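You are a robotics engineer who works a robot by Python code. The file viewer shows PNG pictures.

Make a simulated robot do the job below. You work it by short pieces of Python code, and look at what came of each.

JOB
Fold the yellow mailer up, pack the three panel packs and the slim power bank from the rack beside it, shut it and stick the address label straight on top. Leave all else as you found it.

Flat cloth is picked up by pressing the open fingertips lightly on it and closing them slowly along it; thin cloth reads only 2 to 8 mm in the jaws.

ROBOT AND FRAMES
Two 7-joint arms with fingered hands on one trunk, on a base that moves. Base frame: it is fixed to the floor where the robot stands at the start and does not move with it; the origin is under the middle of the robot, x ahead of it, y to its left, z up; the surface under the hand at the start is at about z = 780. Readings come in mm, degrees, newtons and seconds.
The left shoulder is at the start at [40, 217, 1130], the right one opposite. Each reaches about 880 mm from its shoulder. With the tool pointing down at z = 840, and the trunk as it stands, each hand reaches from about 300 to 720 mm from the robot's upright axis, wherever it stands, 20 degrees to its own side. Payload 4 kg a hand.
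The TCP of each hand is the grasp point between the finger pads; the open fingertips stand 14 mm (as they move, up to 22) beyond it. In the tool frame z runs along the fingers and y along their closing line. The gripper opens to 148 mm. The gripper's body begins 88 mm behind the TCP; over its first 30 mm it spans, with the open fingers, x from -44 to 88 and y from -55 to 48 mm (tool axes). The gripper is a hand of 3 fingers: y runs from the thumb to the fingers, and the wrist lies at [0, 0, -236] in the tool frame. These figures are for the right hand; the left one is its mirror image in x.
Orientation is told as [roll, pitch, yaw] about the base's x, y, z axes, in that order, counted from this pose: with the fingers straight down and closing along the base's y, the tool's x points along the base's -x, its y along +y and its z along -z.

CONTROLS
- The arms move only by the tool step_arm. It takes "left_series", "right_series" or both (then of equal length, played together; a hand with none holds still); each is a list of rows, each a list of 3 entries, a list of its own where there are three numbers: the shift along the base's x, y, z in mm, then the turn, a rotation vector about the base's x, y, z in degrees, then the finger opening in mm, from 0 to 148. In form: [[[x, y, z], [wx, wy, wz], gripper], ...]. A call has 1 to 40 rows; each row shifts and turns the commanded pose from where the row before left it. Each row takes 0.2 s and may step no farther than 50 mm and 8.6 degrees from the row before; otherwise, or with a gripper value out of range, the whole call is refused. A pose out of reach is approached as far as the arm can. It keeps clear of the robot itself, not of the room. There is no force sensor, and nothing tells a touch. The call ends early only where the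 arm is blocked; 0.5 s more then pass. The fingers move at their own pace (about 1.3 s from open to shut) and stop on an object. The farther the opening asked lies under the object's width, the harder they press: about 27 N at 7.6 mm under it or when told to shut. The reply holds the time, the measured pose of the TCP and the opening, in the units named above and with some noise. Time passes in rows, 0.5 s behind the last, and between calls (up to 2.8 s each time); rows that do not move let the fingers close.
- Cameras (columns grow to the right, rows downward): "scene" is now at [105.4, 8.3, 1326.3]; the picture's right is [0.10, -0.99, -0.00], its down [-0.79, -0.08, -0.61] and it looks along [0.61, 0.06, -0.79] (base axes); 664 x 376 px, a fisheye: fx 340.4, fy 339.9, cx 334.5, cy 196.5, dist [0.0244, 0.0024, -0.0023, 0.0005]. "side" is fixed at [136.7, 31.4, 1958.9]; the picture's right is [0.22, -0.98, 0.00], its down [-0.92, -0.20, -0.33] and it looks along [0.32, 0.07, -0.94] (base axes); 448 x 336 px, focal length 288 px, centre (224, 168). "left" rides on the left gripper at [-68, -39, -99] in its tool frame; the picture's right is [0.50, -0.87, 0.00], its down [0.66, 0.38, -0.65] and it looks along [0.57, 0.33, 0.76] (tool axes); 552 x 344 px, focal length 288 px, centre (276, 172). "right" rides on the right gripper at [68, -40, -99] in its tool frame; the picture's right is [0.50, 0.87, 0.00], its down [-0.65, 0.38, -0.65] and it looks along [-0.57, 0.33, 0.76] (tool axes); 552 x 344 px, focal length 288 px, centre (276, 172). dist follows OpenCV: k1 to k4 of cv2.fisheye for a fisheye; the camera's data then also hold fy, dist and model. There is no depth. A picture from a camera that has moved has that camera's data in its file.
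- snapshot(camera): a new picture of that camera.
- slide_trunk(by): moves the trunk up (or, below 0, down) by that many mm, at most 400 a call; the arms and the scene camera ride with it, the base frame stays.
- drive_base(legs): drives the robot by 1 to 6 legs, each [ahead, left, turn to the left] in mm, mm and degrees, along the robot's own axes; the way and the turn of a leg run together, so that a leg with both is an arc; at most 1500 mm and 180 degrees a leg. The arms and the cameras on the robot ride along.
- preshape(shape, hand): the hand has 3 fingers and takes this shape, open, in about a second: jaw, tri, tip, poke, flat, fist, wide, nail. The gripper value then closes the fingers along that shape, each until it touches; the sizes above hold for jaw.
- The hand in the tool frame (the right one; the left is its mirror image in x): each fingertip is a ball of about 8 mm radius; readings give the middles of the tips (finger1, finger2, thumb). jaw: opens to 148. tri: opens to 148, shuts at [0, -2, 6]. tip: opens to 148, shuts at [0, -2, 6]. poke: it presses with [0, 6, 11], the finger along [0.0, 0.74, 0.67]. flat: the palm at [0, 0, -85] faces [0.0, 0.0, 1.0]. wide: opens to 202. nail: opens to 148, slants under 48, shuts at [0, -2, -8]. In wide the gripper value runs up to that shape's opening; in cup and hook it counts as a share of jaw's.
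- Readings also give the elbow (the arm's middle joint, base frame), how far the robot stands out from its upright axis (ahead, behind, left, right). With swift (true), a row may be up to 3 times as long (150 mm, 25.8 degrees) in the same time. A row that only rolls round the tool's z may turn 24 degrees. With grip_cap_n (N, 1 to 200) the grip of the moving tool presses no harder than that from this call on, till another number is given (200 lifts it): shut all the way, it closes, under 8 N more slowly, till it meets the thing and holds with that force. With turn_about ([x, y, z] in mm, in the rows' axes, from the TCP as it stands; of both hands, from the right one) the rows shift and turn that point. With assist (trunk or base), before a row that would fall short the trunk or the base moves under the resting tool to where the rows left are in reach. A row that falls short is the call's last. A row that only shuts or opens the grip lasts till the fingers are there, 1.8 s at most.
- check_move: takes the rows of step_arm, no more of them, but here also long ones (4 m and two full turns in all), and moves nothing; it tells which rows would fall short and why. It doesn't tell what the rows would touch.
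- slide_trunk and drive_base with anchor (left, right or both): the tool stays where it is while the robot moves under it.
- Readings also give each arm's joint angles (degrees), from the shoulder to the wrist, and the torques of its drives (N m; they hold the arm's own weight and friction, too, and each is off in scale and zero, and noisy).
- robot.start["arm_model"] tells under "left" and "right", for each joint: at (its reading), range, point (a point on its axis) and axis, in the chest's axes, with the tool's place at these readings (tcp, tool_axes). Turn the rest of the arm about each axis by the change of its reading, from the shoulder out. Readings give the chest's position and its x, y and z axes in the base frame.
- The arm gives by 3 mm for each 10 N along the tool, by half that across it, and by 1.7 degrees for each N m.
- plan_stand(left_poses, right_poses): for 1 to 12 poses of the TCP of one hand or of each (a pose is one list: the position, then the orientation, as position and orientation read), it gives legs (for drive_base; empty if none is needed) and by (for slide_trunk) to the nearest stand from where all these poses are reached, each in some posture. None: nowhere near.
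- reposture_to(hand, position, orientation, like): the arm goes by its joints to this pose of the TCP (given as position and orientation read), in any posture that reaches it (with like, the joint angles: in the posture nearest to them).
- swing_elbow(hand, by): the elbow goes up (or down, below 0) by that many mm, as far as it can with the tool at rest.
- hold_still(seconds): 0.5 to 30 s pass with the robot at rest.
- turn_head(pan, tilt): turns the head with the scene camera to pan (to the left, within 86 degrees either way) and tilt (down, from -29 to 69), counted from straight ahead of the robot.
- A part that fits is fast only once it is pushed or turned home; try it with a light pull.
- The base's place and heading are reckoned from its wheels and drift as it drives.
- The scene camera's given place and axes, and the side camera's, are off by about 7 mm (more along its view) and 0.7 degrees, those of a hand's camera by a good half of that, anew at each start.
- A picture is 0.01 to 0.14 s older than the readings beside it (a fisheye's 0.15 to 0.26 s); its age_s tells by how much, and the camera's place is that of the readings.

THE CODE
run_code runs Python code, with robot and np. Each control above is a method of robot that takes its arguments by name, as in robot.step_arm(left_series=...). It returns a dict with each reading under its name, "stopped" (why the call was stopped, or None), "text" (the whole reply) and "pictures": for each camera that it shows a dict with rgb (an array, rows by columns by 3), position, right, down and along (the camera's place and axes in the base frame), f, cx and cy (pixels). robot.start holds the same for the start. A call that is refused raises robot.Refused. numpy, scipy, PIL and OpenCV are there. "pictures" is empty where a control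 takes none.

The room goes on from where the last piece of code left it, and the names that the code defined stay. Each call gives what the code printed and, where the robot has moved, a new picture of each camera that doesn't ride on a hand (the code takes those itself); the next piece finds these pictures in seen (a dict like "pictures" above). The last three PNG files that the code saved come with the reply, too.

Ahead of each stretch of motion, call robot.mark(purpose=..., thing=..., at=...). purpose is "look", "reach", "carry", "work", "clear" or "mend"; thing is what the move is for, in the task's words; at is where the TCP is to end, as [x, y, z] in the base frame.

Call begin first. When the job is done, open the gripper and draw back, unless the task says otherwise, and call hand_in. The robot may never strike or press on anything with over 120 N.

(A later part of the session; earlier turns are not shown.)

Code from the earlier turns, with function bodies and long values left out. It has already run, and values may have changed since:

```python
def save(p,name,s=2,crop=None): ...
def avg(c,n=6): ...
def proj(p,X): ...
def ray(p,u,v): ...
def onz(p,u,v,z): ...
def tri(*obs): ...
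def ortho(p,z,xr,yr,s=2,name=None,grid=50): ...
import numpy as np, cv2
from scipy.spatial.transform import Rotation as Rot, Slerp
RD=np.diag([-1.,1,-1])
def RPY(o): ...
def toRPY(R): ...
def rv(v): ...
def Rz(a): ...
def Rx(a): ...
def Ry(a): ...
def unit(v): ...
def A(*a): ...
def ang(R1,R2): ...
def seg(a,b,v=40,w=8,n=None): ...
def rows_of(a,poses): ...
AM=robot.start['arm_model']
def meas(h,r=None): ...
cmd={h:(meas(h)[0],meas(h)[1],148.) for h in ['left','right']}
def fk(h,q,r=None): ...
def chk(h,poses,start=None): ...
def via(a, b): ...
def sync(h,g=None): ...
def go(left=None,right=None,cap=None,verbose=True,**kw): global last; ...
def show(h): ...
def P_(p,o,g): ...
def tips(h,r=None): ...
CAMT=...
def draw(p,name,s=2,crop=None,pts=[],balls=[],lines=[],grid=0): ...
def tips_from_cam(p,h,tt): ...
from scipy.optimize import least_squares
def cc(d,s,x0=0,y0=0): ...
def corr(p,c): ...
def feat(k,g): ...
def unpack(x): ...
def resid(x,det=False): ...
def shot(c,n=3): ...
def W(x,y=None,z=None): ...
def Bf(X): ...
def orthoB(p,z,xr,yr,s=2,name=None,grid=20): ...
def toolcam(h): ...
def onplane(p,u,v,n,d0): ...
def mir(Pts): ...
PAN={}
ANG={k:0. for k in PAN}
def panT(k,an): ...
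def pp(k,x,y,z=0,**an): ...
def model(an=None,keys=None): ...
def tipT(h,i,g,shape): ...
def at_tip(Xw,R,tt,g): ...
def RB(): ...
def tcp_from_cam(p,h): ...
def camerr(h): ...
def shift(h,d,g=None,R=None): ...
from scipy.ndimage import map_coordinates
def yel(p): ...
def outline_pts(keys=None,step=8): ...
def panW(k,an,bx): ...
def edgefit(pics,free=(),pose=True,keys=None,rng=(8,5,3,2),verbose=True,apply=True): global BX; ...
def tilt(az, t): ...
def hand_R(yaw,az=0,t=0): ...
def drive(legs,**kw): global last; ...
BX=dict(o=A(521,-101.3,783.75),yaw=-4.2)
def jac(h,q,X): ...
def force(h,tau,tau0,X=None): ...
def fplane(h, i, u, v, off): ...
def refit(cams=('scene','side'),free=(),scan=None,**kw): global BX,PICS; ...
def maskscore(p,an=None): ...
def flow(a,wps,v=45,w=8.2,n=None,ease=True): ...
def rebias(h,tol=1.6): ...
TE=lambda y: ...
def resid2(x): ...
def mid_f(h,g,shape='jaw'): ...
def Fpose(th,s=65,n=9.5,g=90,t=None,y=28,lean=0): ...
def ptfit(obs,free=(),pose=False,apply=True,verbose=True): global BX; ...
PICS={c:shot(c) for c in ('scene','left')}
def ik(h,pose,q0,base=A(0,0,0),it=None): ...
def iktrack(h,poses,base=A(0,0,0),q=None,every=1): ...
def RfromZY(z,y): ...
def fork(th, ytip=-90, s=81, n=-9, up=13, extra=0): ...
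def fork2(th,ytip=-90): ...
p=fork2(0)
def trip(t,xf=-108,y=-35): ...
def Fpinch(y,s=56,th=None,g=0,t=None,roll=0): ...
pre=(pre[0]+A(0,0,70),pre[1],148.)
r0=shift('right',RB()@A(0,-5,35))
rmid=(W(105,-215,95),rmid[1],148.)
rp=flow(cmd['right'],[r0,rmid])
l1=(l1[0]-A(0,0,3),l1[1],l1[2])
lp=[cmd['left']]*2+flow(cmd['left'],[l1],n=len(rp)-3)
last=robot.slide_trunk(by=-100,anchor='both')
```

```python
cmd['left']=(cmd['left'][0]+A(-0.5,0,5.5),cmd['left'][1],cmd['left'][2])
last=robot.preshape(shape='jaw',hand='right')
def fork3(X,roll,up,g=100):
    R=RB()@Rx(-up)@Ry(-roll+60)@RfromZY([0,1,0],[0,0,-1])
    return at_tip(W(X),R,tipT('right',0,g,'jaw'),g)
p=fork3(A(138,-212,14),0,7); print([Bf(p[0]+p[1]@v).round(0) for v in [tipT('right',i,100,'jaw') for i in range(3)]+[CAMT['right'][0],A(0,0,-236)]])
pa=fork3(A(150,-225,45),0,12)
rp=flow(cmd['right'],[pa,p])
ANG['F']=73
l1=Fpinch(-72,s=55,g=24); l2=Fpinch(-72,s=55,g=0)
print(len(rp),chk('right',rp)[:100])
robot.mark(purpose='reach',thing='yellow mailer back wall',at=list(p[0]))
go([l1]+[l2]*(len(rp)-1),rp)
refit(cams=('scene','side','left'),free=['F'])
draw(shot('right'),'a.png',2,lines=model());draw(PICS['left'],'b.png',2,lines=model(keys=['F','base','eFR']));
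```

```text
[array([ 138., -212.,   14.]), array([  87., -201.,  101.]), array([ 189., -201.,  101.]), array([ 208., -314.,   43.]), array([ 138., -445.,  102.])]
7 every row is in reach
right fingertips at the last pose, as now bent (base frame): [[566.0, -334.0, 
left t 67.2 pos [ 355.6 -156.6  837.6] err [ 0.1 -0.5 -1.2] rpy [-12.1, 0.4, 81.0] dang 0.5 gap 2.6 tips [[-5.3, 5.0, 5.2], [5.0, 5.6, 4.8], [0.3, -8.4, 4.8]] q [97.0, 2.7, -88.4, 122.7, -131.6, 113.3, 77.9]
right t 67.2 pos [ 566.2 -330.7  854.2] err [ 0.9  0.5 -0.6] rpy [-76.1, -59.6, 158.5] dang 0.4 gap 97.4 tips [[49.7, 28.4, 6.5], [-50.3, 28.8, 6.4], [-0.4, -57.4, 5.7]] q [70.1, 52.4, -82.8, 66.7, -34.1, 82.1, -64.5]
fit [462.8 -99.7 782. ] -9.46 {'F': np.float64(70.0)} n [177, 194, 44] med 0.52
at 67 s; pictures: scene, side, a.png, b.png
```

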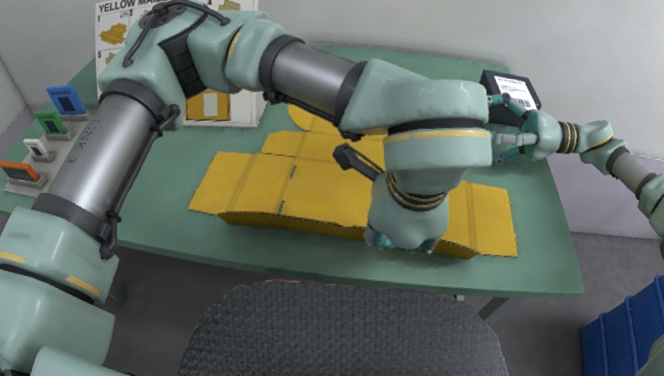

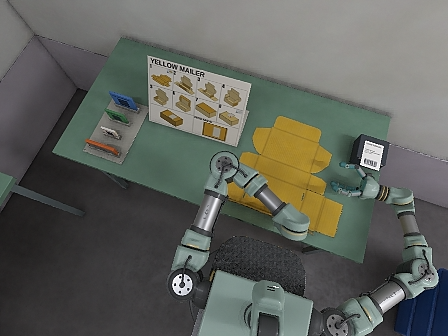

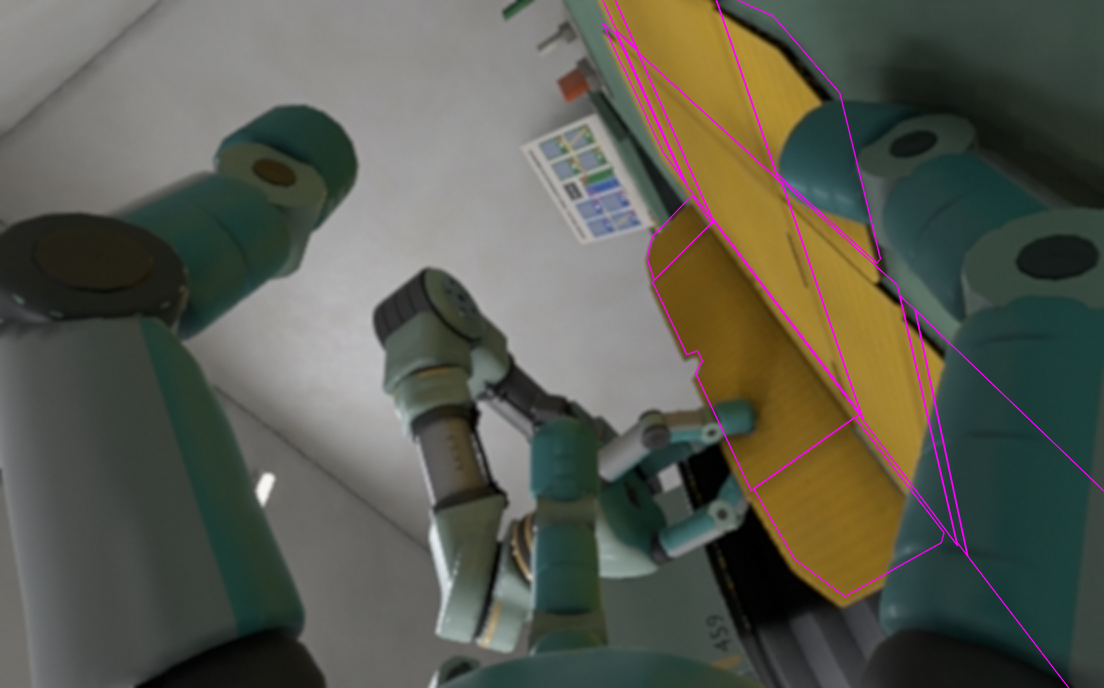

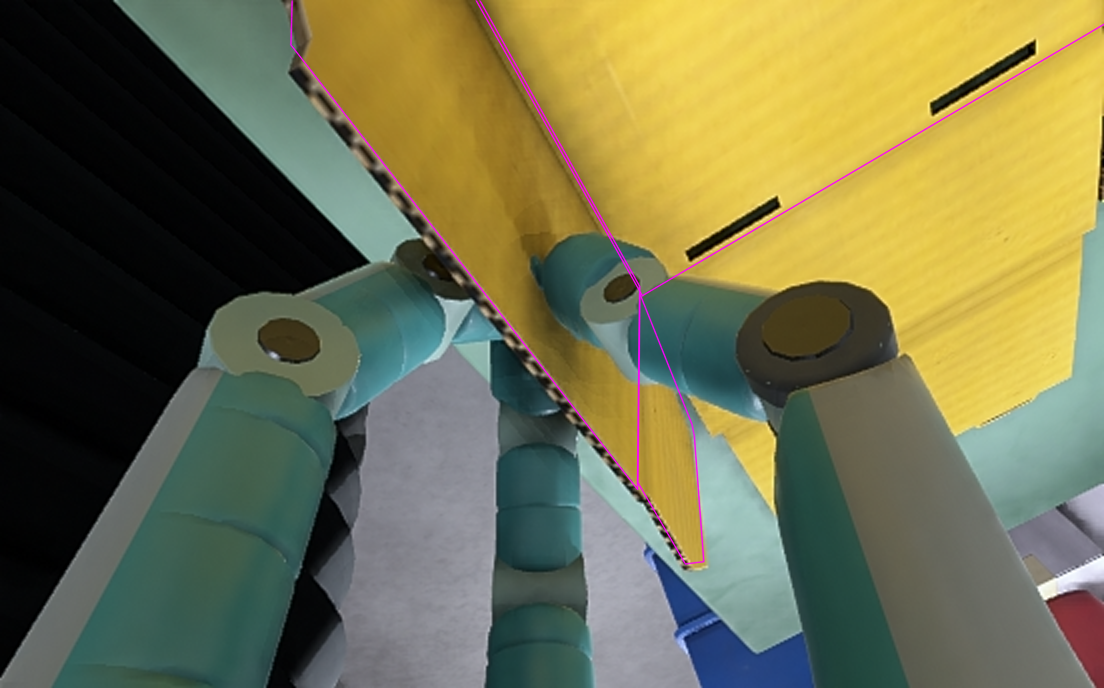

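```python
Lp0=cmd['left']
Ll=(Lp0[0]+RB()@A(6,4,52),RB()@Rx(-11)@Ry(7)@RB().T@Lp0[1],0.)
robot.mark(purpose='work',thing='yellow mailer',at=list(Ll[0]))
go(seg(Lp0,Ll,n=4))
PR=shot('right'); draw(PR,'a.png',2.5,lines=model(keys=['eBR']),balls=tips('right')[:1]); draw(shot('left'),'b.png',1.5);
```

```text
left t 68.5 pos [ 361.6 -153.1  890.6] err [-0.4  0.1 -0.2] rpy [-5.0, 11.3, 81.3] dang 0.7 gap 2.6 tips [[-4.1, 3.8, 5.0], [5.0, 5.6, 4.8], [0.3, -8.4, 4.8]] q [95.1, 11.1, -76.7, 121.2, -121.8, 109.6, 71.6]
at 68 s; pictures: scene, side, a.png, b.png
```

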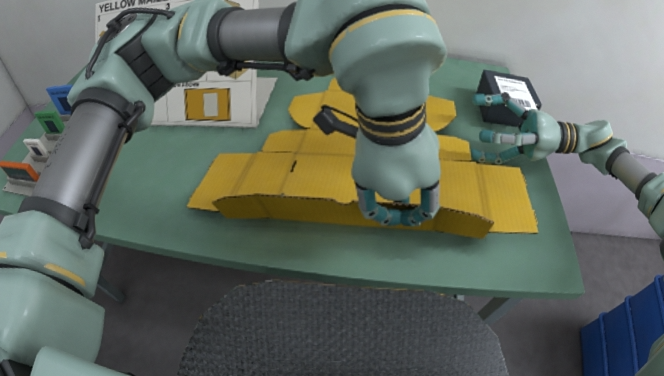

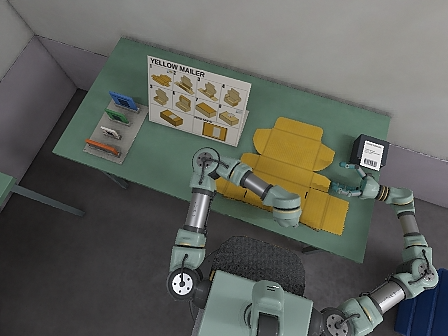

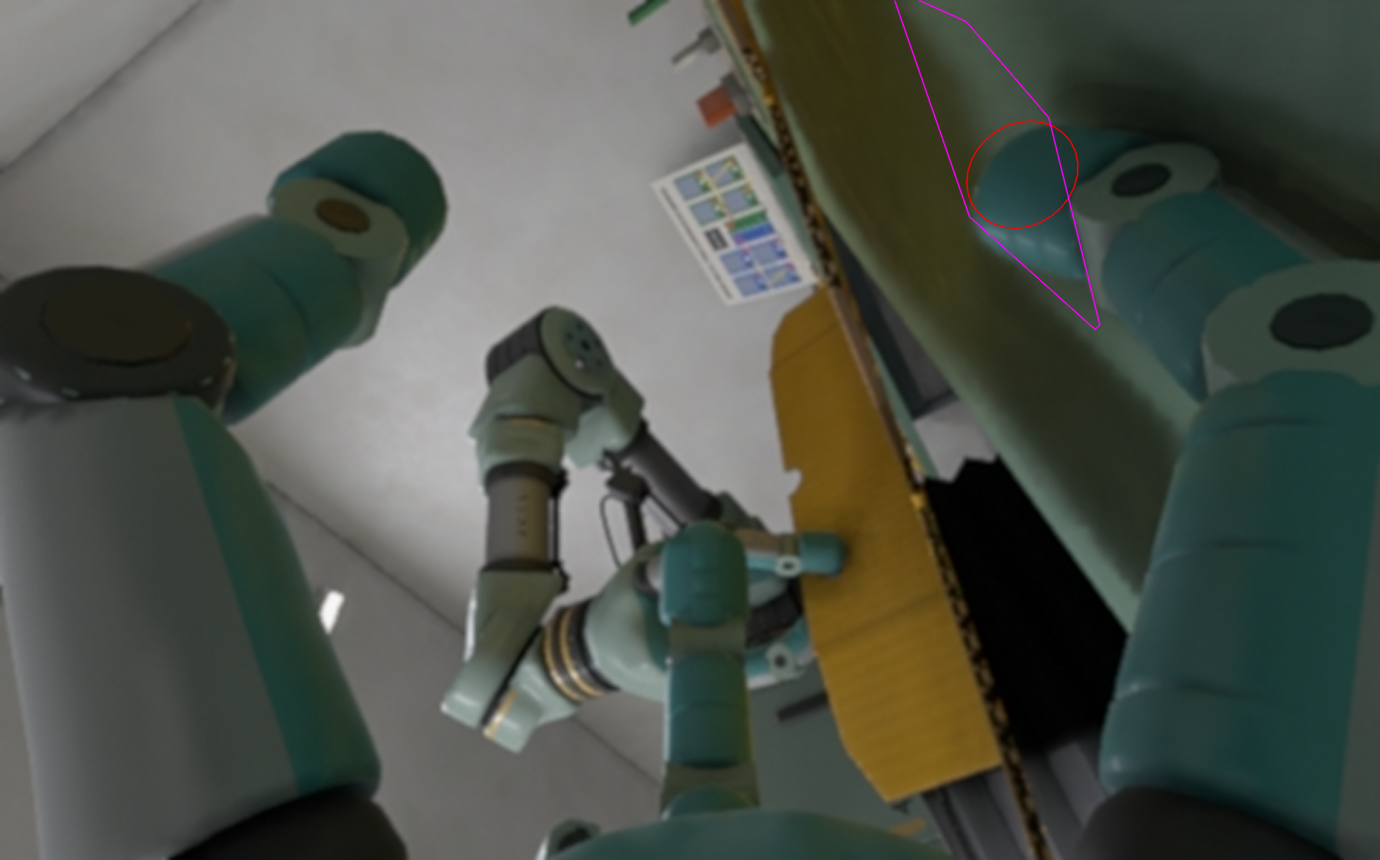

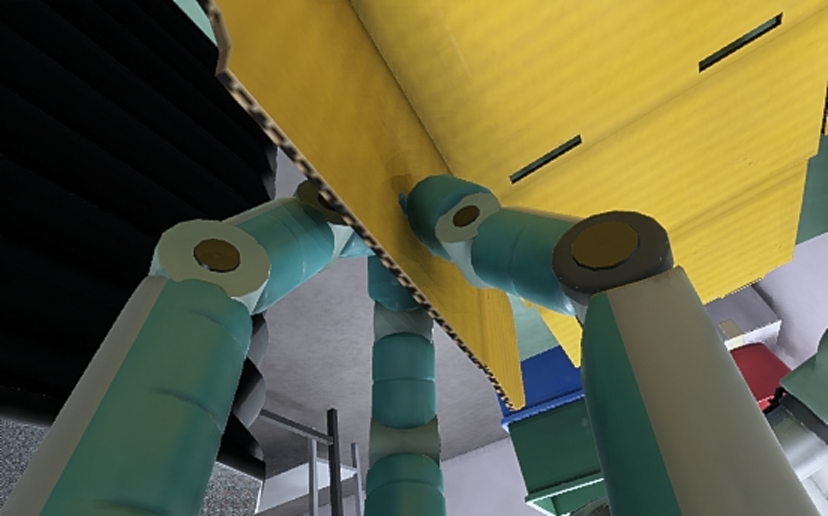

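```python
p1=fork3(A(136,-103,14),0,7)
robot.mark(purpose='work',thing='yellow mailer back wall',at=list(p1[0]))
rp=seg(cmd['right'],p1,n=3)
lp=[cmd['left']]*2+seg(cmd['left'],(Lp0[0]+A(0,0,1),Lp0[1],0.),n=3)
go(lp,rp)
PICS={c:shot(c) for c in ('scene','side','left','right')}
edgefit([PICS['scene'],PICS['side'],PICS['left']],keys=['F','eFL','eFR','iL','oL'],free=['F'],rng=(12,8,5,3),apply=False)
draw(PICS['right'],'a.png',2,balls=tips('right')[:1]); draw(PICS['scene'],'b.png',2.5,crop=(150,50,600,280),lines=model());
```

```text
left t 69.8 pos [ 356.1 -156.9  841.5] err [ 0.6 -0.8  1.7] rpy [-11.9, 0.3, 81.1] dang 0.5 gap 2.6 tips [[-5.2, 5.1, 4.9], [5.6, 3.5, 4.7], [0.3, -8.4, 4.8]] q [97.8, 2.6, -88.1, 122.3, -130.5, 113.2, 77.8]
right t 69.8 pos [ 581.7 -221.6  854.5] err [ 1.5  1.1 -0.3] rpy [-76.2, -59.4, 158.8] dang 0.2 gap 99.7 tips [[51.3, 29.7, 5.5], [-50.3, 28.8, 6.4], [-0.4, -57.4, 5.7]] q [70.8, 45.7, -83.6, 76.9, -29.2, 61.8, -54.3]
fit [452.9 -92.3 782. ] -6.2 {'F': np.float64(77.2)} n [72, 73, 27] med 0.50
at 70 s; pictures: scene, side, a.png, b.png
```

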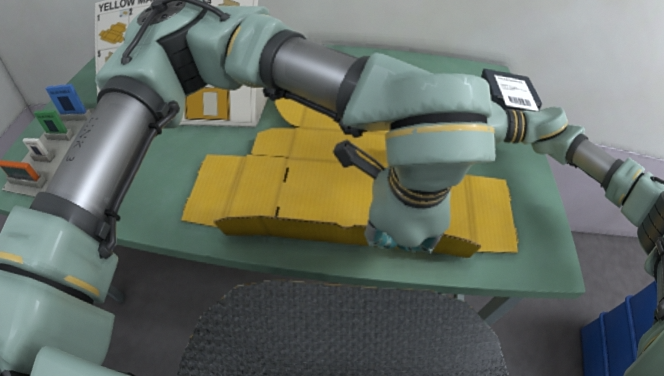

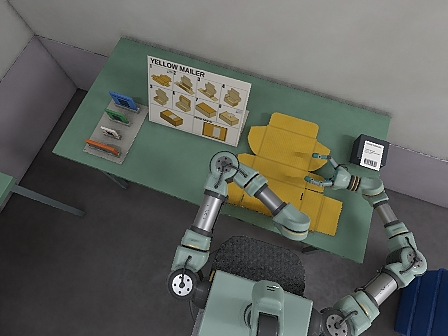

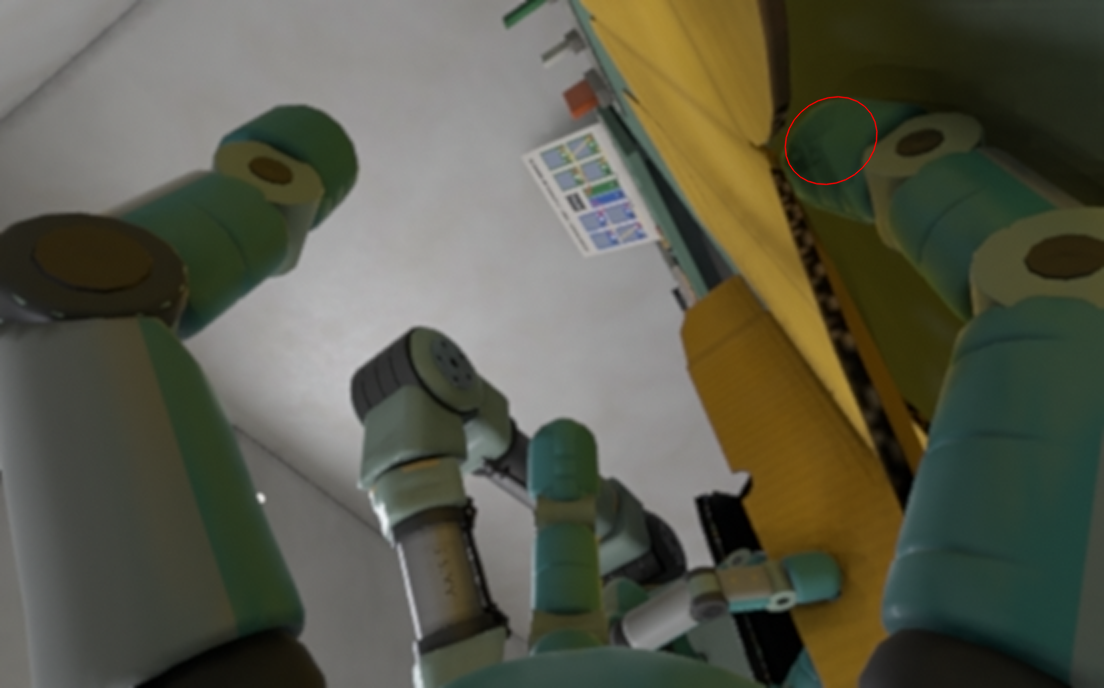

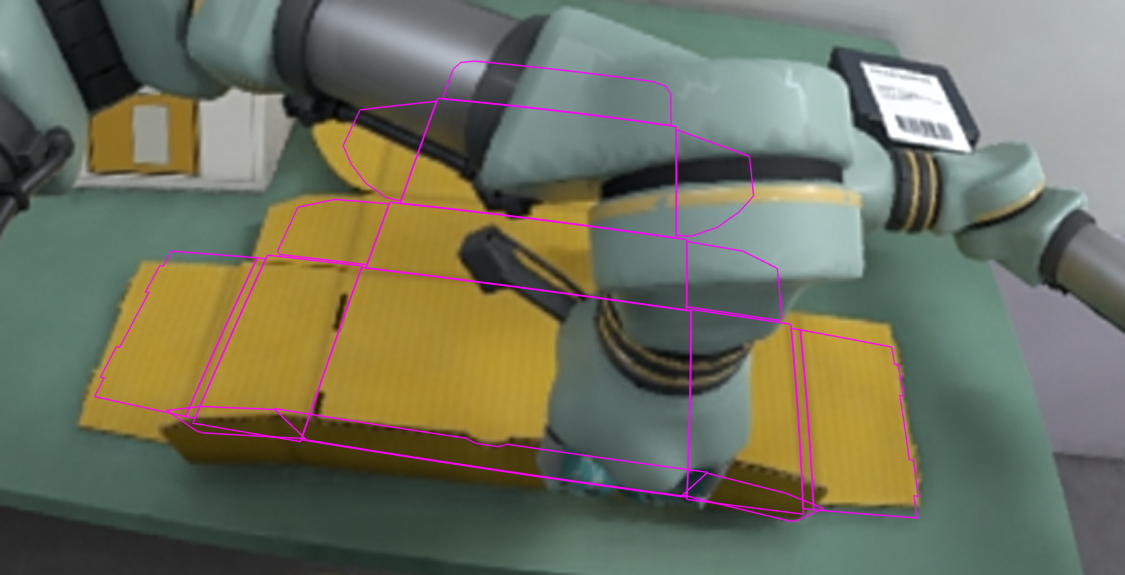

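```python
def edgefit6(pics,free=(),keys=None,rng=(12,8,5,3,2),init=None):
    bx0=dict(BX); global BX
    pass
```

```text
Traceback (most recent call last):
  File "code58", line 3
SyntaxError: name 'BX' is used prior to global declaration
at 70 s; pictures: none, as the robot has not moved
```

```python
def edgefit6(pics,bx,an,free=(),keys=None,rng=(12,8,5,3,2)):
    OP=outline_pts(keys); Y=[yel(p) for p in pics]; bx=dict(bx); an=dict(an); bx.setdefault('tv',A(0,0,0)); bx['tilt']=rv(bx['tv'])
    def world(bx,an):
        T={k:panW(k,an,bx) for k in set(o[0] for o in OP)}
        return np.array([T[k][0]@A(q[0],q[1],-0.4)+T[k][1] for k,q,t in OP]),np.array([T[k][0]@A(t[0],t[1],0) for k,q,t in OP])
    def st(x):
        b2=dict(bx); a2=dict(an); b2['o']=bx['o']+x[:3]; b2['yaw']=bx['yaw']+x[3]; b2['tv']=bx['tv']+A(x[4],x[5],0); b2['tilt']=rv(b2['tv'])
        for i,k in enumerate(free): a2[k]=an[k]+x[6+i]
        return b2,a2
    for R_ in rng:
        X,D=world(bx,an); M=[]
        for p,y in zip(pics,Y):
            uv=proj(p,X); d=proj(p,X+D)-uv; d/=np.linalg.norm(d,axis=1)[:,None]+1e-9; n=np.stack([-d[:,1],d[:,0]],1)
            rr=R_*(1.0 if p['cam']=='scene' else 0.5 if p['cam']=='side' else 2.2)+1.5
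            s=np.linspace(-rr,rr,25); H,Wd=y.shape
            vis=((X-p['position'])@p['along']>30)&(uv[:,0]>rr)&(uv[:,0]<Wd-rr)&(uv[:,1]>rr)&(uv[:,1]<H-rr); idx=[];tg=[]
            for i in np.where(vis)[0]:
                q=uv[i]+s[:,None]*n[i]; v=map_coordinates(y,[q[:,1]-.5,q[:,0]-.5],order=1); hi,lo=max(v[0],v[-1]),min(v[0],v[-1])
                if hi<0.22 or lo>0.05: continue
                m=(hi+lo)/2; c=np.where(np.diff(np.sign(v-m))!=0)[0]
                if len(c)!=1: continue
                c=c[0]; idx.append(i); tg.append(uv[i]+(s[c]+(m-v[c])/(v[c+1]-v[c])*(s[1]-s[0]))*n[i])
            M.append((np.array(idx,int),np.array(tg).reshape(-1,2),n[np.array(idx,int)]))
        def f(x):
            X2,_=world(*st(x)); return np.concatenate([((proj(p,X2[i])-tg)*n).sum(1)/(0.6 if p['cam'] in('scene','side') else 1.5) for p,(i,tg,n) in zip(pics,M)]+[x*0.1])
        so=least_squares(f,np.zeros(6+len(free)),loss='cauchy'); bx,an=st(so.x)
    print('fit6',bx['o'].round(1),round(bx['yaw'],2),bx['tv'].round(1),{k:round(float(an[k]),1) for k in free},[len(m[0]) for m in M],'med %.2f'%np.median(np.abs(so.fun)))
    return bx,an
def model6(bx,an,keys=None):
    out=[]
    for k in (keys or PAN):
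        R,t=panW(k,an,bx); out.append(np.array([(x,y,0) for x,y in PAN[k][3]+PAN[k][3][:1]],float)@R.T+t)
    return out
bx,an=edgefit6([PICS['scene'],PICS['side'],PICS['left']],dict(o=A(454,-92,790),yaw=-4.5,tv=A(0,-6,0)),{**ANG,'F':68},free=['F','B','lid','oL','oR'])
R,t=panW('B',an,bx); print('finger on flat coordinates of back wall',(R.T@(tips('right')[0]-t)).round(1))
draw(PICS['scene'],'b.png',2.5,crop=(150,50,600,280),lines=model6(bx,an));draw(PICS['right'],'a.png',2,lines=model6(bx,an,['B','eBR','dR']));
```

```text
fit6 [450.7 -95.  792.7] -5.73 [ 0.1 -5.   0. ] {'F': 64.6, 'B': 0.5, 'lid': 0.6, 'oL': 0.8, 'oR': 0.8} [211, 193, 22] med 0.50
finger on flat coordinates of back wall [ 142.3 -114.7  -10.5]
at 70 s; pictures: b.png, a.png
```

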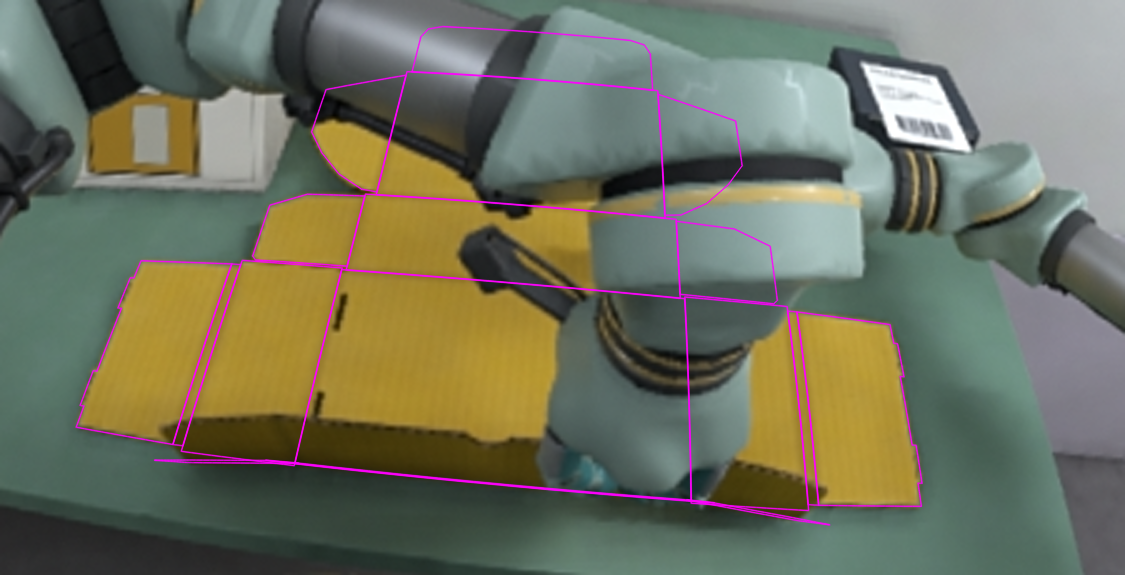

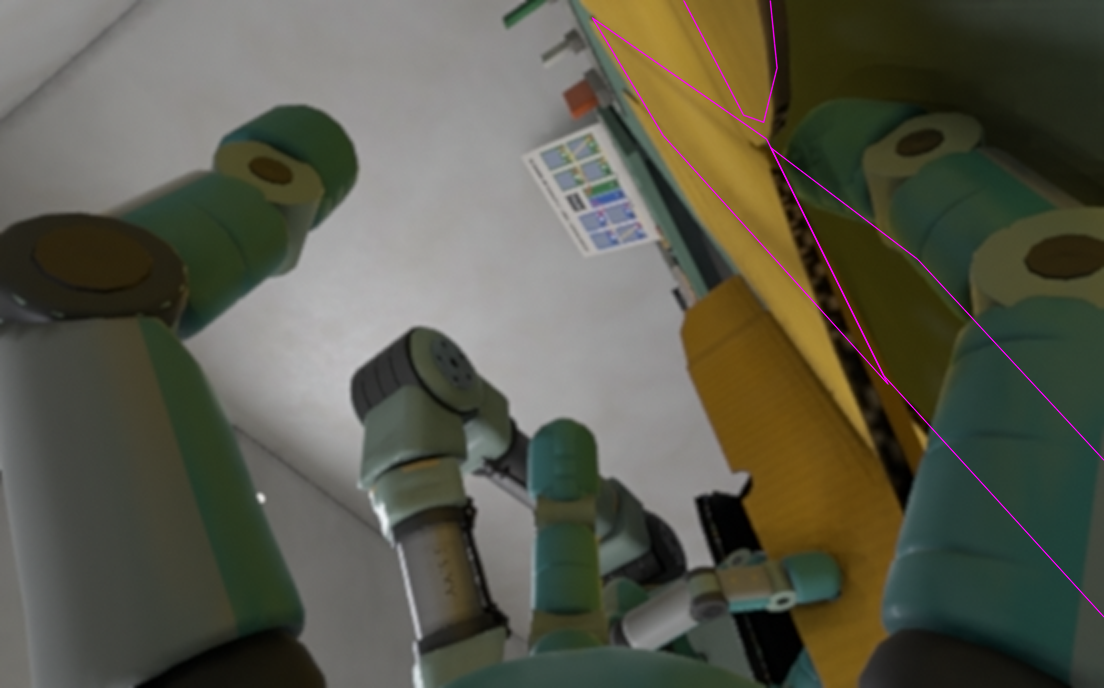

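```python
from matplotlib.path import Path as MPath
```

```text
Traceback (most recent call last):
  File "code60", line 2, in <module>
    from matplotlib.path import Path as MPath
ModuleNotFoundError: No module named 'matplotlib'
at 70 s; pictures: none, as the robot has not moved
```

```python
def hand_spheres(h,pose,shape='jaw'):
    p,R,g=pose; sx=1 if h=='right' else -1; out=[]
    r=max(g/2+8.5,9)
    for i,e in enumerate([A(sx*.866,.5,0),A(-sx*.866,.5,0),A(0,-1,0)]):
        G=[9,23,41,53,82]
        if i<2: dip=(np.interp(r,G,[27,39.4,52,60,78]),np.interp(r,G,[-11,-12.6,-15.5,-17,-18]))
        else: dip=(np.interp(r,G,[21,33.3,48,57,78]),np.interp(r,G,[-15,-16,-17,-18,-18]))
        pip=(np.interp(r,G,[44,51.5,58,61,65.5]),np.interp(r,G,[-43,-45,-48,-49,-51.4]))
        J=[(r,6.2,8.5),(dip[0],dip[1],10.5),(pip[0],pip[1],12),(38,-98,12)]
        nm=['f1','f2','th'][i]
        for j in range(3):
            n=[3,4,6][j]
            for t in np.arange(n)/n:
                a=np.array(J[j])*(1-t)+np.array(J[j+1])*t
                out.append((nm+['t','m','p'][j],e*a[0]+A(0,0,a[1]),a[2]))
        out.append(('body',e*30+A(0,0,-108),21))
    for z,rad in ((-122,37),(-140,40),(-165,35),(-195,38)): out.append(('body',A(0,0,z),rad))
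    out.append(('wrist',A(0,0,-240),58))
    c=CAMT[h][0]; out.append(('cam',c+A(sx*5,-3,-8),20)); out.append(('cam',c*A(.7,.7,1)+A(0,0,-28),12))
    return [o[0] for o in out],np.array([o[1] for o in out])@R.T+p,np.array([o[2] for o in out],float)
def poly_dist(Q,Pl):
    Q=np.asarray(Q,float); n=len(Q); d=np.full(len(Pl),1e9); inside=np.zeros(len(Pl),bool); x,y=Pl[:,0],Pl[:,1]
    for i in range(n):
        a,b_=Q[i],Q[(i+1)%n]; t=np.clip(((Pl[:,:2]-a)@(b_-a))/((b_-a)@(b_-a)),0,1)
        d=np.minimum(d,np.linalg.norm(Pl[:,:2]-a-t[:,None]*(b_-a),axis=1))
        inside^=((a[1]>y)!=(b_[1]>y))&(x<(b_[0]-a[0])*(y-a[1])/(b_[1]-a[1]+1e-12)+a[0])
    return np.hypot(np.where(inside,0,d),Pl[:,2]+1)
def clear(h,pose,an=None,lim=4,bx=None,skip=(),table=True):
    an={**ANG,**(an or {})}; bx=bx or BX; nm,X,r=hand_spheres(h,pose); res={}
    for k in PAN:
        if k in skip: continue
        R,t=panW(k,an,bx); d=poly_dist(PAN[k][3],(X-t)@R)-r-1
        for i in np.where(d<lim)[0]: res[nm[i]+'-'+k]=min(res.get(nm[i]+'-'+k,99),round(float(d[i])))
    if table:
        d=X[:,2]-780-r
        for i in np.where(d<lim)[0]: res[nm[i]+'-table']=min(res.get(nm[i]+'-table',99),round(float(d[i])))
    return res
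def handhand(pl,pr):
    n1,X1,r1=hand_spheres('left',pl); n2,X2,r2=hand_spheres('right',pr)
    D=np.linalg.norm(X1[:,None]-X2[None],axis=2)-r1[:,None]-r2[None]; i,j=np.unravel_index(D.argmin(),D.shape); return n1[i],n2[j],round(float(D[i,j]))
BX=dict(o=A(450.6,-95,782),yaw=-5.7); ANG.update(F=74,eFL=-5,eFR=-5)
def forkB(th,s=57,n=8,y=-105,g=100):
    c,sn=np.cos(np.radians(th)),np.sin(np.radians(th))
    return fork3(A(77+s*c+n*sn,y,-1+s*sn-n*c),np.interp(th,[25,60,125],[0,16,78]),np.interp(th,[25,90],[7,11]),g)
def trip(t,xf=-108,y=-45,z=-2): return at_tip(W(xf,y,z),hand_R(90,180,t),mid_f('left',148),148)
for th,t in [(25,0),(45,0),(65,0),(85,0),(100,3),(112,14),(124,25)]:
    pr,pl=forkB(th),trip(t,z=6); an=dict(B=th,eBR=18,F=85)
    print(th,'R',clear('right',pr,an),'\n     L',clear('left',pl,an,lim=0),handhand(pl,pr))
```

```text
25 R {'f1t-B': -2, 'f1m-B': 3, 'f1t-eBR': -1, 'f1m-eBR': 1, 'f1p-eBR': -1} 
     L {'tht-base': -2, 'f2p-F': -1, 'f1t-table': 0, 'f2t-table': 0, 'tht-table': 0} ('thp', 'f2t', 83)
45 R {'f1t-B': -2, 'f1m-B': 3, 'f1t-eBR': -1, 'f1m-eBR': 1, 'f1p-eBR': 2} 
     L {'tht-base': -2, 'f2p-F': -1, 'f1t-table': 0, 'f2t-table': 0, 'tht-table': 0} ('thp', 'f2t', 70)
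65 R {'f1t-B': -2, 'f1m-B': 3, 'f1t-eBR': -1, 'f1m-eBR': 1} 
     L {'tht-base': -2, 'f2p-F': -1, 'f1t-table': 0, 'f2t-table': 0, 'tht-table': 0} ('thp', 'f2t', 50)
85 R {'f1t-B': -2, 'f1m-B': 4, 'f1t-eBR': -1, 'f1m-eBR': 2} 
     L {'tht-base': -2, 'f2p-F': -1, 'f1t-table': 0, 'f2t-table': 0, 'tht-table': 0} ('thp', 'f2t', 34)
100 R {'f1t-B': -2, 'f1t-eBR': 0, 'f1m-eBR': 3, 'thm-dR': 2, 'thp-dR': 2} 
     L {'f1t-table': 0, 'f2t-table': 0} ('thp', 'f2t', 41)
112 R {'f1t-B': -2, 'thm-lid': 3, 'f1t-eBR': 1, 'f1m-eBR': 4, 'thm-dR': 0, 'thp-dR': -1} 
     L {'f1t-table': 0, 'f2t-table': 0} ('thp', 'tht', 46)
124 R {'f1t-B': -2, 'tht-lid': 3, 'thm-lid': 2, 'f1t-eBR': 1, 'tht-dR': 3, 'thm-dR': -3, 'thp-dR': -4} 
     L {'f1t-table': 0, 'f2t-table': 0} ('thp', 'tht', 30)
at 70 s; pictures: none, as the robot has not moved
```

```python
def forkB(th,s=57,n=8,y=-106,g=100,yaw=0,roll=None):
    c,sn=np.cos(np.radians(th)),np.sin(np.radians(th))
    roll=np.interp(th,[25,60,125],[0,16,82]) if roll is None else roll
    R=RB()@Rz(yaw)@Rx(-np.interp(th,[25,90],[7,11]))@Ry(-roll+60)@RfromZY([0,1,0],[0,0,-1])
    return at_tip(W(77+s*c+n*sn,y,-1+s*sn-n*c),R,tipT('right',0,g,'jaw'),g)
for th in (95,108,122):
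  for yaw in (0,6):
    for g_ in (100,115):
        pr=forkB(th,yaw=yaw,g=g_,roll=np.interp(th,[90,122],[48,80]))
        print(th,yaw,g_,clear('right',pr,dict(B=th,eBR=2,F=85),lim=1))
```

```text
95 0 100 {'f1t-B': -2, 'f1t-eBR': 0, 'f1m-eBR': 0, 'f1p-eBR': -3}
95 0 115 {'f1t-B': -2, 'f1t-eBR': -2, 'f1m-eBR': -4, 'f1p-eBR': -6}
95 6 100 {'f1t-B': -2, 'f1t-eBR': 1}
95 6 115 {'f1t-B': -2, 'f1t-eBR': 0, 'f1m-eBR': 1, 'f1p-eBR': -1}
108 0 100 {'f1t-B': -2, 'f1t-eBR': 0, 'f1p-eBR': 0}
108 0 115 {'f1t-B': -2, 'f1t-eBR': -1, 'f1m-eBR': -2, 'f1p-eBR': -4}
108 6 100 {'f1t-B': -2, 'f1t-eBR': 1}
108 6 115 {'f1t-B': -2, 'f1t-eBR': 0}
122 0 100 {'f1t-B': -2, 'f1t-eBR': 0}
122 0 115 {'f1t-B': -2, 'f1t-eBR': 0, 'f1m-eBR': 0, 'f1p-eBR': -2}
122 6 100 {'f1t-B': -2, 'thp-dR': -1}
122 6 115 {'f1t-B': -2, 'f1t-eBR': 0}
at 70 s; pictures: none, as the robot has not moved
```

```python
def fB(th,**kw): return forkB(th,yaw=np.interp(th,[25,85],[0,5]),roll=np.interp(th,[25,60,90,122],[0,18,48,80]),**kw)
c0=cmd['left']; r0=cmd['right']
ra=fork3(A(135,-106,15),0,7)
l1=(c0[0],c0[1],50.); l2=trip(4,xf=-118,y=-52,z=36); l2=(l2[0],l2[1],148.); l3=trip(0,z=-1)
lp=[c0,l1]+seg(l1,l2,n=3)+seg(l2,l3,n=4)
robot.mark(purpose='reach',thing='yellow mailer base',at=list(l3[0]))
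go(lp,[ra])
ANG.update(B=24,eBR=15,F=84)
refit(cams=('scene','side','left'),free=['B','lid','F'],rng=(12,8,5,3,2))
print(Bf(tips('left')).round(1),Bf(tips('right')).round(1))
draw(PICS['scene'],'b.png',2.5,crop=(150,0,600,280),lines=model());draw(shot('right'),'a.png',2,lines=model(keys=['B','eBR','dR']));
```

```text
left t 73.4 pos [ 378.7 -135.7  793.5] err [-1.  -2.6  6.3] rpy [-1.4, 0.1, 84.3] dang 1.4 gap 147.1 tips [[-70.9, 40.5, 5.8], [74.4, 41.9, 5.6], [0.4, -82.9, 5.2]] q [90.6, 8.5, -90.5, 114.9, -126.4, 109.0, 69.9]
right t 73.4 pos [ 574.6 -211.5  855.8] err [ 0.1  1.4 -0. ] rpy [-76.3, -59.1, 162.3] dang 0.2 gap 102.3 tips [[53.9, 29.0, 5.4], [-50.3, 28.8, 6.4], [-0.4, -57.4, 5.7]] q [71.3, 43.8, -84.1, 74.9, -30.7, 66.0, -56.0]
fit [460.6 -75.  782. ] -8.63 {'B': np.float64(23.0), 'lid': np.float64(-8.5), 'F': np.float64(78.6)} n [237, 282, 26] med 0.55
[[-115.8   -3.5    4.6]
 [-109.7 -148.7    5. ]
 [  11.1  -68.4    8.3]] [[ 135.3 -119.8   12.4]
 [  82.6 -110.4  101.8]
 [ 182.1 -106.3  102.1]]
at 73 s; pictures: scene, side, b.png, a.png
```

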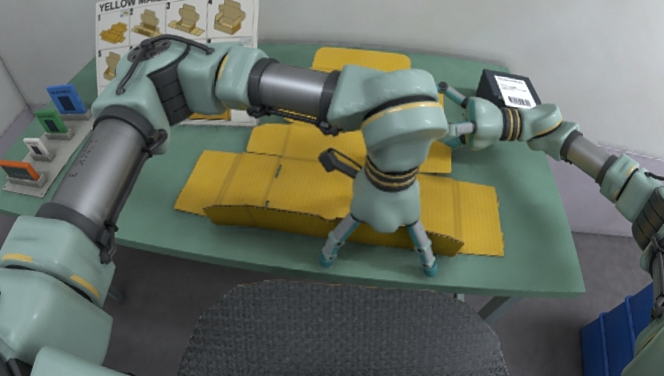

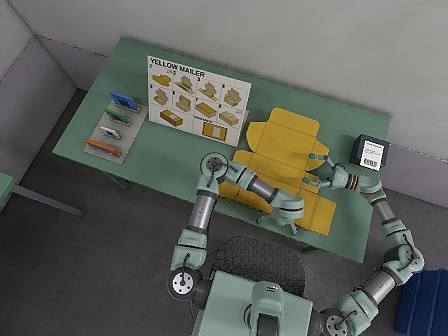

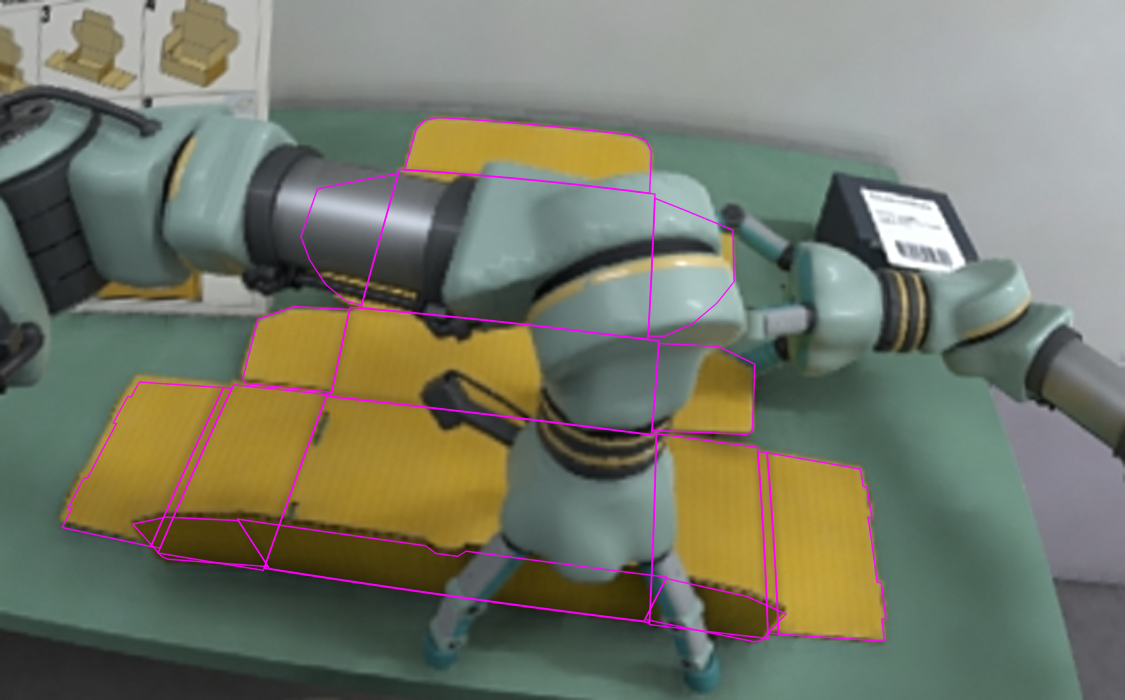

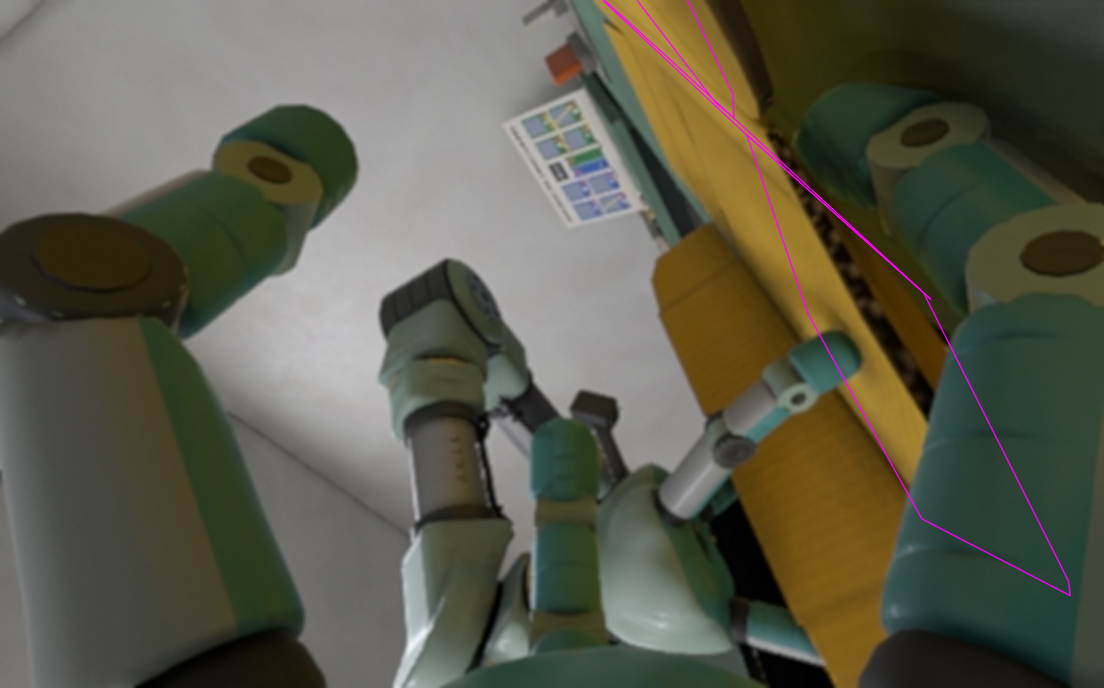

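```python
rp=flow(cmd['right'],[fB(27,y=-106)]+[fB(t,y=-104) for t in (40,55,70,88)],v=18,w=7.5)
robot.mark(purpose='work',thing='yellow mailer back wall',at=list(rp[-1][0]))
print(len(rp),chk('right',rp)[:80])
go([shift('left',[0,0,-2])],rp)
ANG.update(B=88,lid=0,eBR=8)
refit(cams=('scene','side','left'),free=['B','lid','F'],rng=(12,8,5,3,2))
print(Bf(tips('left')).round(1),Bf(tips('right')).round(1))
draw(PICS['scene'],'b.png',2,lines=model());draw(shot('right'),'a.png',2,lines=model(keys=['B','eBR','dR']));
```

```text
8 every row is in reach
right fingertips at the last pose, as now bent (base frame
left t 75.7 pos [ 379.5 -134.2  791.9] err [-0.2 -1.1  6.7] rpy [-1.1, 0.1, 85.1] dang 1.4 gap 147.1 tips [[-71.9, 41.1, 6.2], [71.4, 41.6, 6.5], [0.4, -82.9, 5.2]] q [90.3, 8.7, -90.4, 114.4, -126.2, 109.0, 70.0]
right t 75.7 pos [ 491.1 -189.   877.8] err [ 2.  -2.3 -1. ] rpy [-78.7, -13.5, 173.3] dang 0.4 gap 98.4 tips [[46.7, 29.2, 7.5], [-50.3, 28.8, 6.4], [-0.4, -57.4, 5.7]] q [67.3, 53.0, -76.5, 100.4, -41.2, 51.9, -82.0]
fit [459.6 -70.5 782. ] -7.32 {'B': np.float64(88.3), 'lid': np.float64(-0.6), 'F': np.float64(77.8)} n [244, 268, 24] med 0.57
[[-115.3   -3.3    2.8]
 [-109.8 -146.5    2.7]
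 [  11.6  -70.3    6.3]] [[  84.7 -111.5   55.6]
 [  -9.5 -113.5   78.9]
 [  58.6  -96.6  149.5]]
at 76 s; pictures: scene, side, b.png, a.png
```

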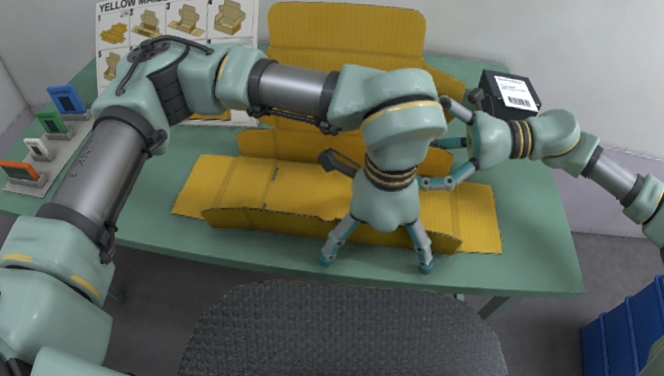

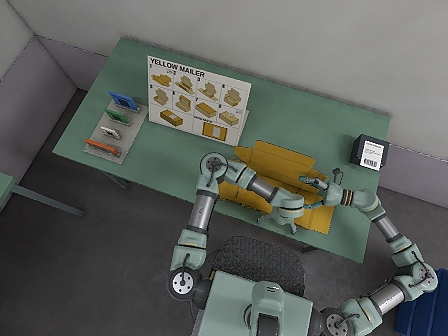

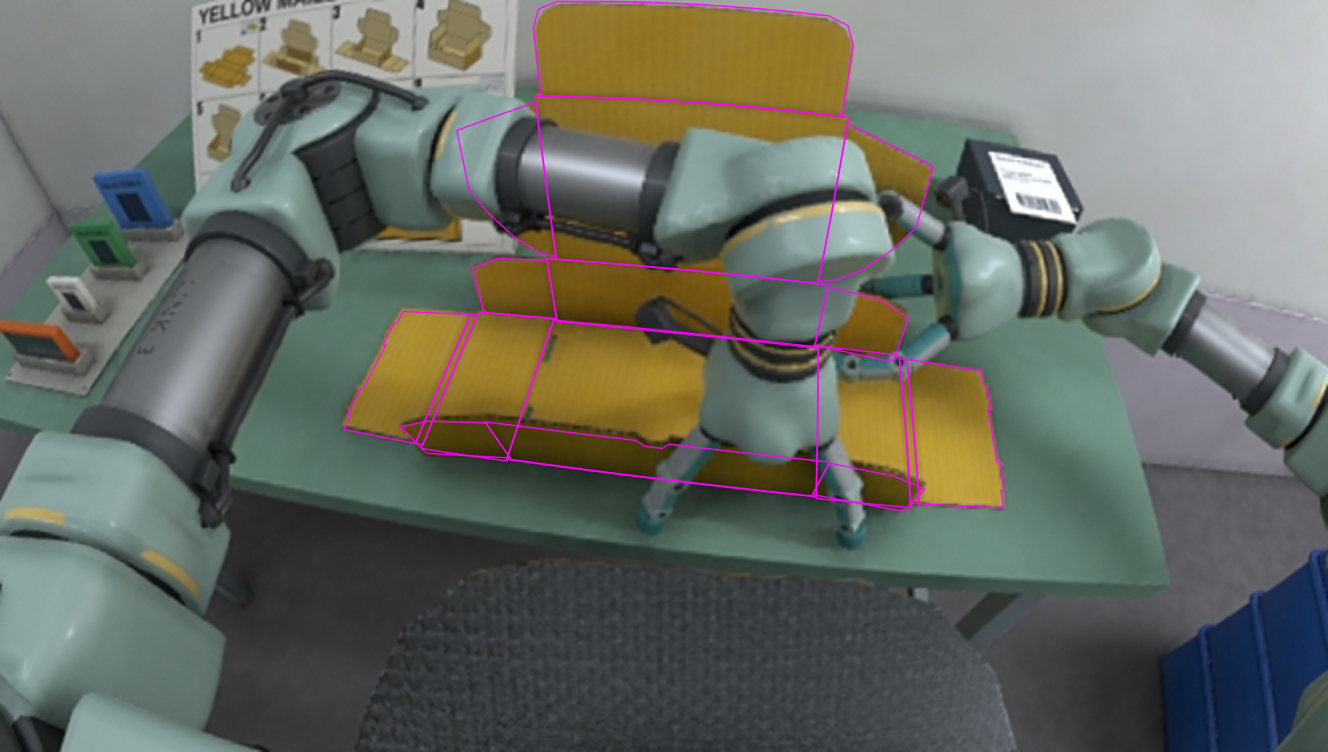

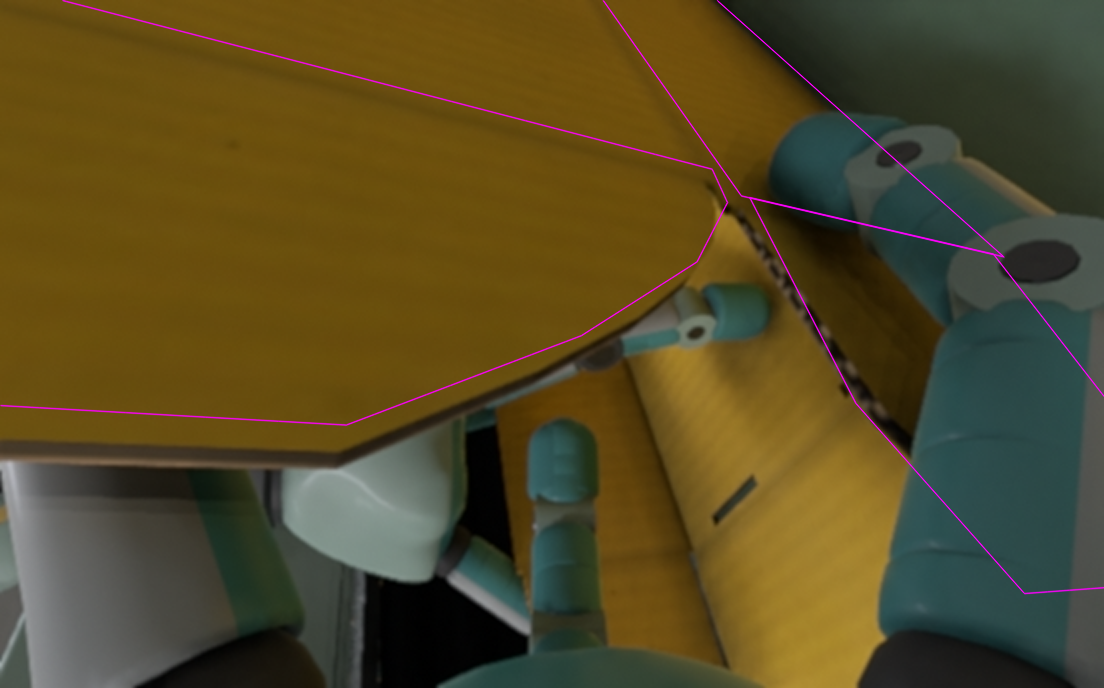

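```python
rp=[fB(t,y=-109) for t in (94,101,108,115,122)]
robot.mark(purpose='work',thing='yellow mailer back wall',at=list(rp[-1][0]))
print([round(ang(a[1],b_[1]),1) for a,b_ in zip([cmd['right']]+rp,rp)],chk('right',rp)[:80])
go([shift('left',[0,0,-1.5])],rp)
ANG.update(B=120,lid=-12,eBR=0)
refit(cams=('scene','side','left'),free=['B','lid','T','F'],rng=(12,8,5,3,2))
print(Bf(tips('left')).round(1),Bf(tips('right')).round(1),last['right_joint torques'])
draw(PICS['scene'],'b.png',2,lines=model());draw(shot('right'),'a.png',2,lines=model(keys=['B','eBR','dR']));
```

```text
[np.float64(6.4), np.float64(7.0), np.float64(7.0), np.float64(7.0), np.float64(7.0)] every row is in reach
right fingertips at the last pose, as now bent (base frame
left t 77.3 pos [ 379.4 -134.   792.1] err [-0.3 -0.9  8.4] rpy [-1.2, 0.0, 84.9] dang 1.3 gap 148.0 tips [[-70.9, 41.4, 6.4], [71.4, 41.6, 6.5], [0.0, -83.0, 6.0]] q [90.6, 8.6, -90.4, 114.4, -126.0, 109.2, 69.8]
right t 77.3 pos [ 446.3 -187.7  846.8] err [ 5.1 -0.4  2.1] rpy [-78.6, 20.3, -178.7] dang 0.8 gap 102.0 tips [[55.2, 29.3, 4.7], [-50.3, 28.8, 6.4], [-0.4, -57.4, 5.7]] q [57.1, 56.3, -70.1, 107.7, -45.7, 50.3, -115.9]
fit [459.6 -71.2 782. ] -7.42 {'B': np.float64(128.5), 'lid': np.float64(-20.5), 'T': np.float64(-0.2), 'F': np.float64(79.0)} n [203, 309, 23] med 0.71
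[[-115.5   -3.5    2.8]
 [-109.9 -145.7    2.7]
 [  11.7  -69.3    5.8]] [[  63.4 -109.    56.1]
 [ -34.7 -122.3   19.7]
 [ -19.9 -103.5  116.4]] [8.85, 4.15, 4.14, 4.33, 0.27, 1.63, -0.02]
at 77 s; pictures: scene, side, b.png, a.png
```

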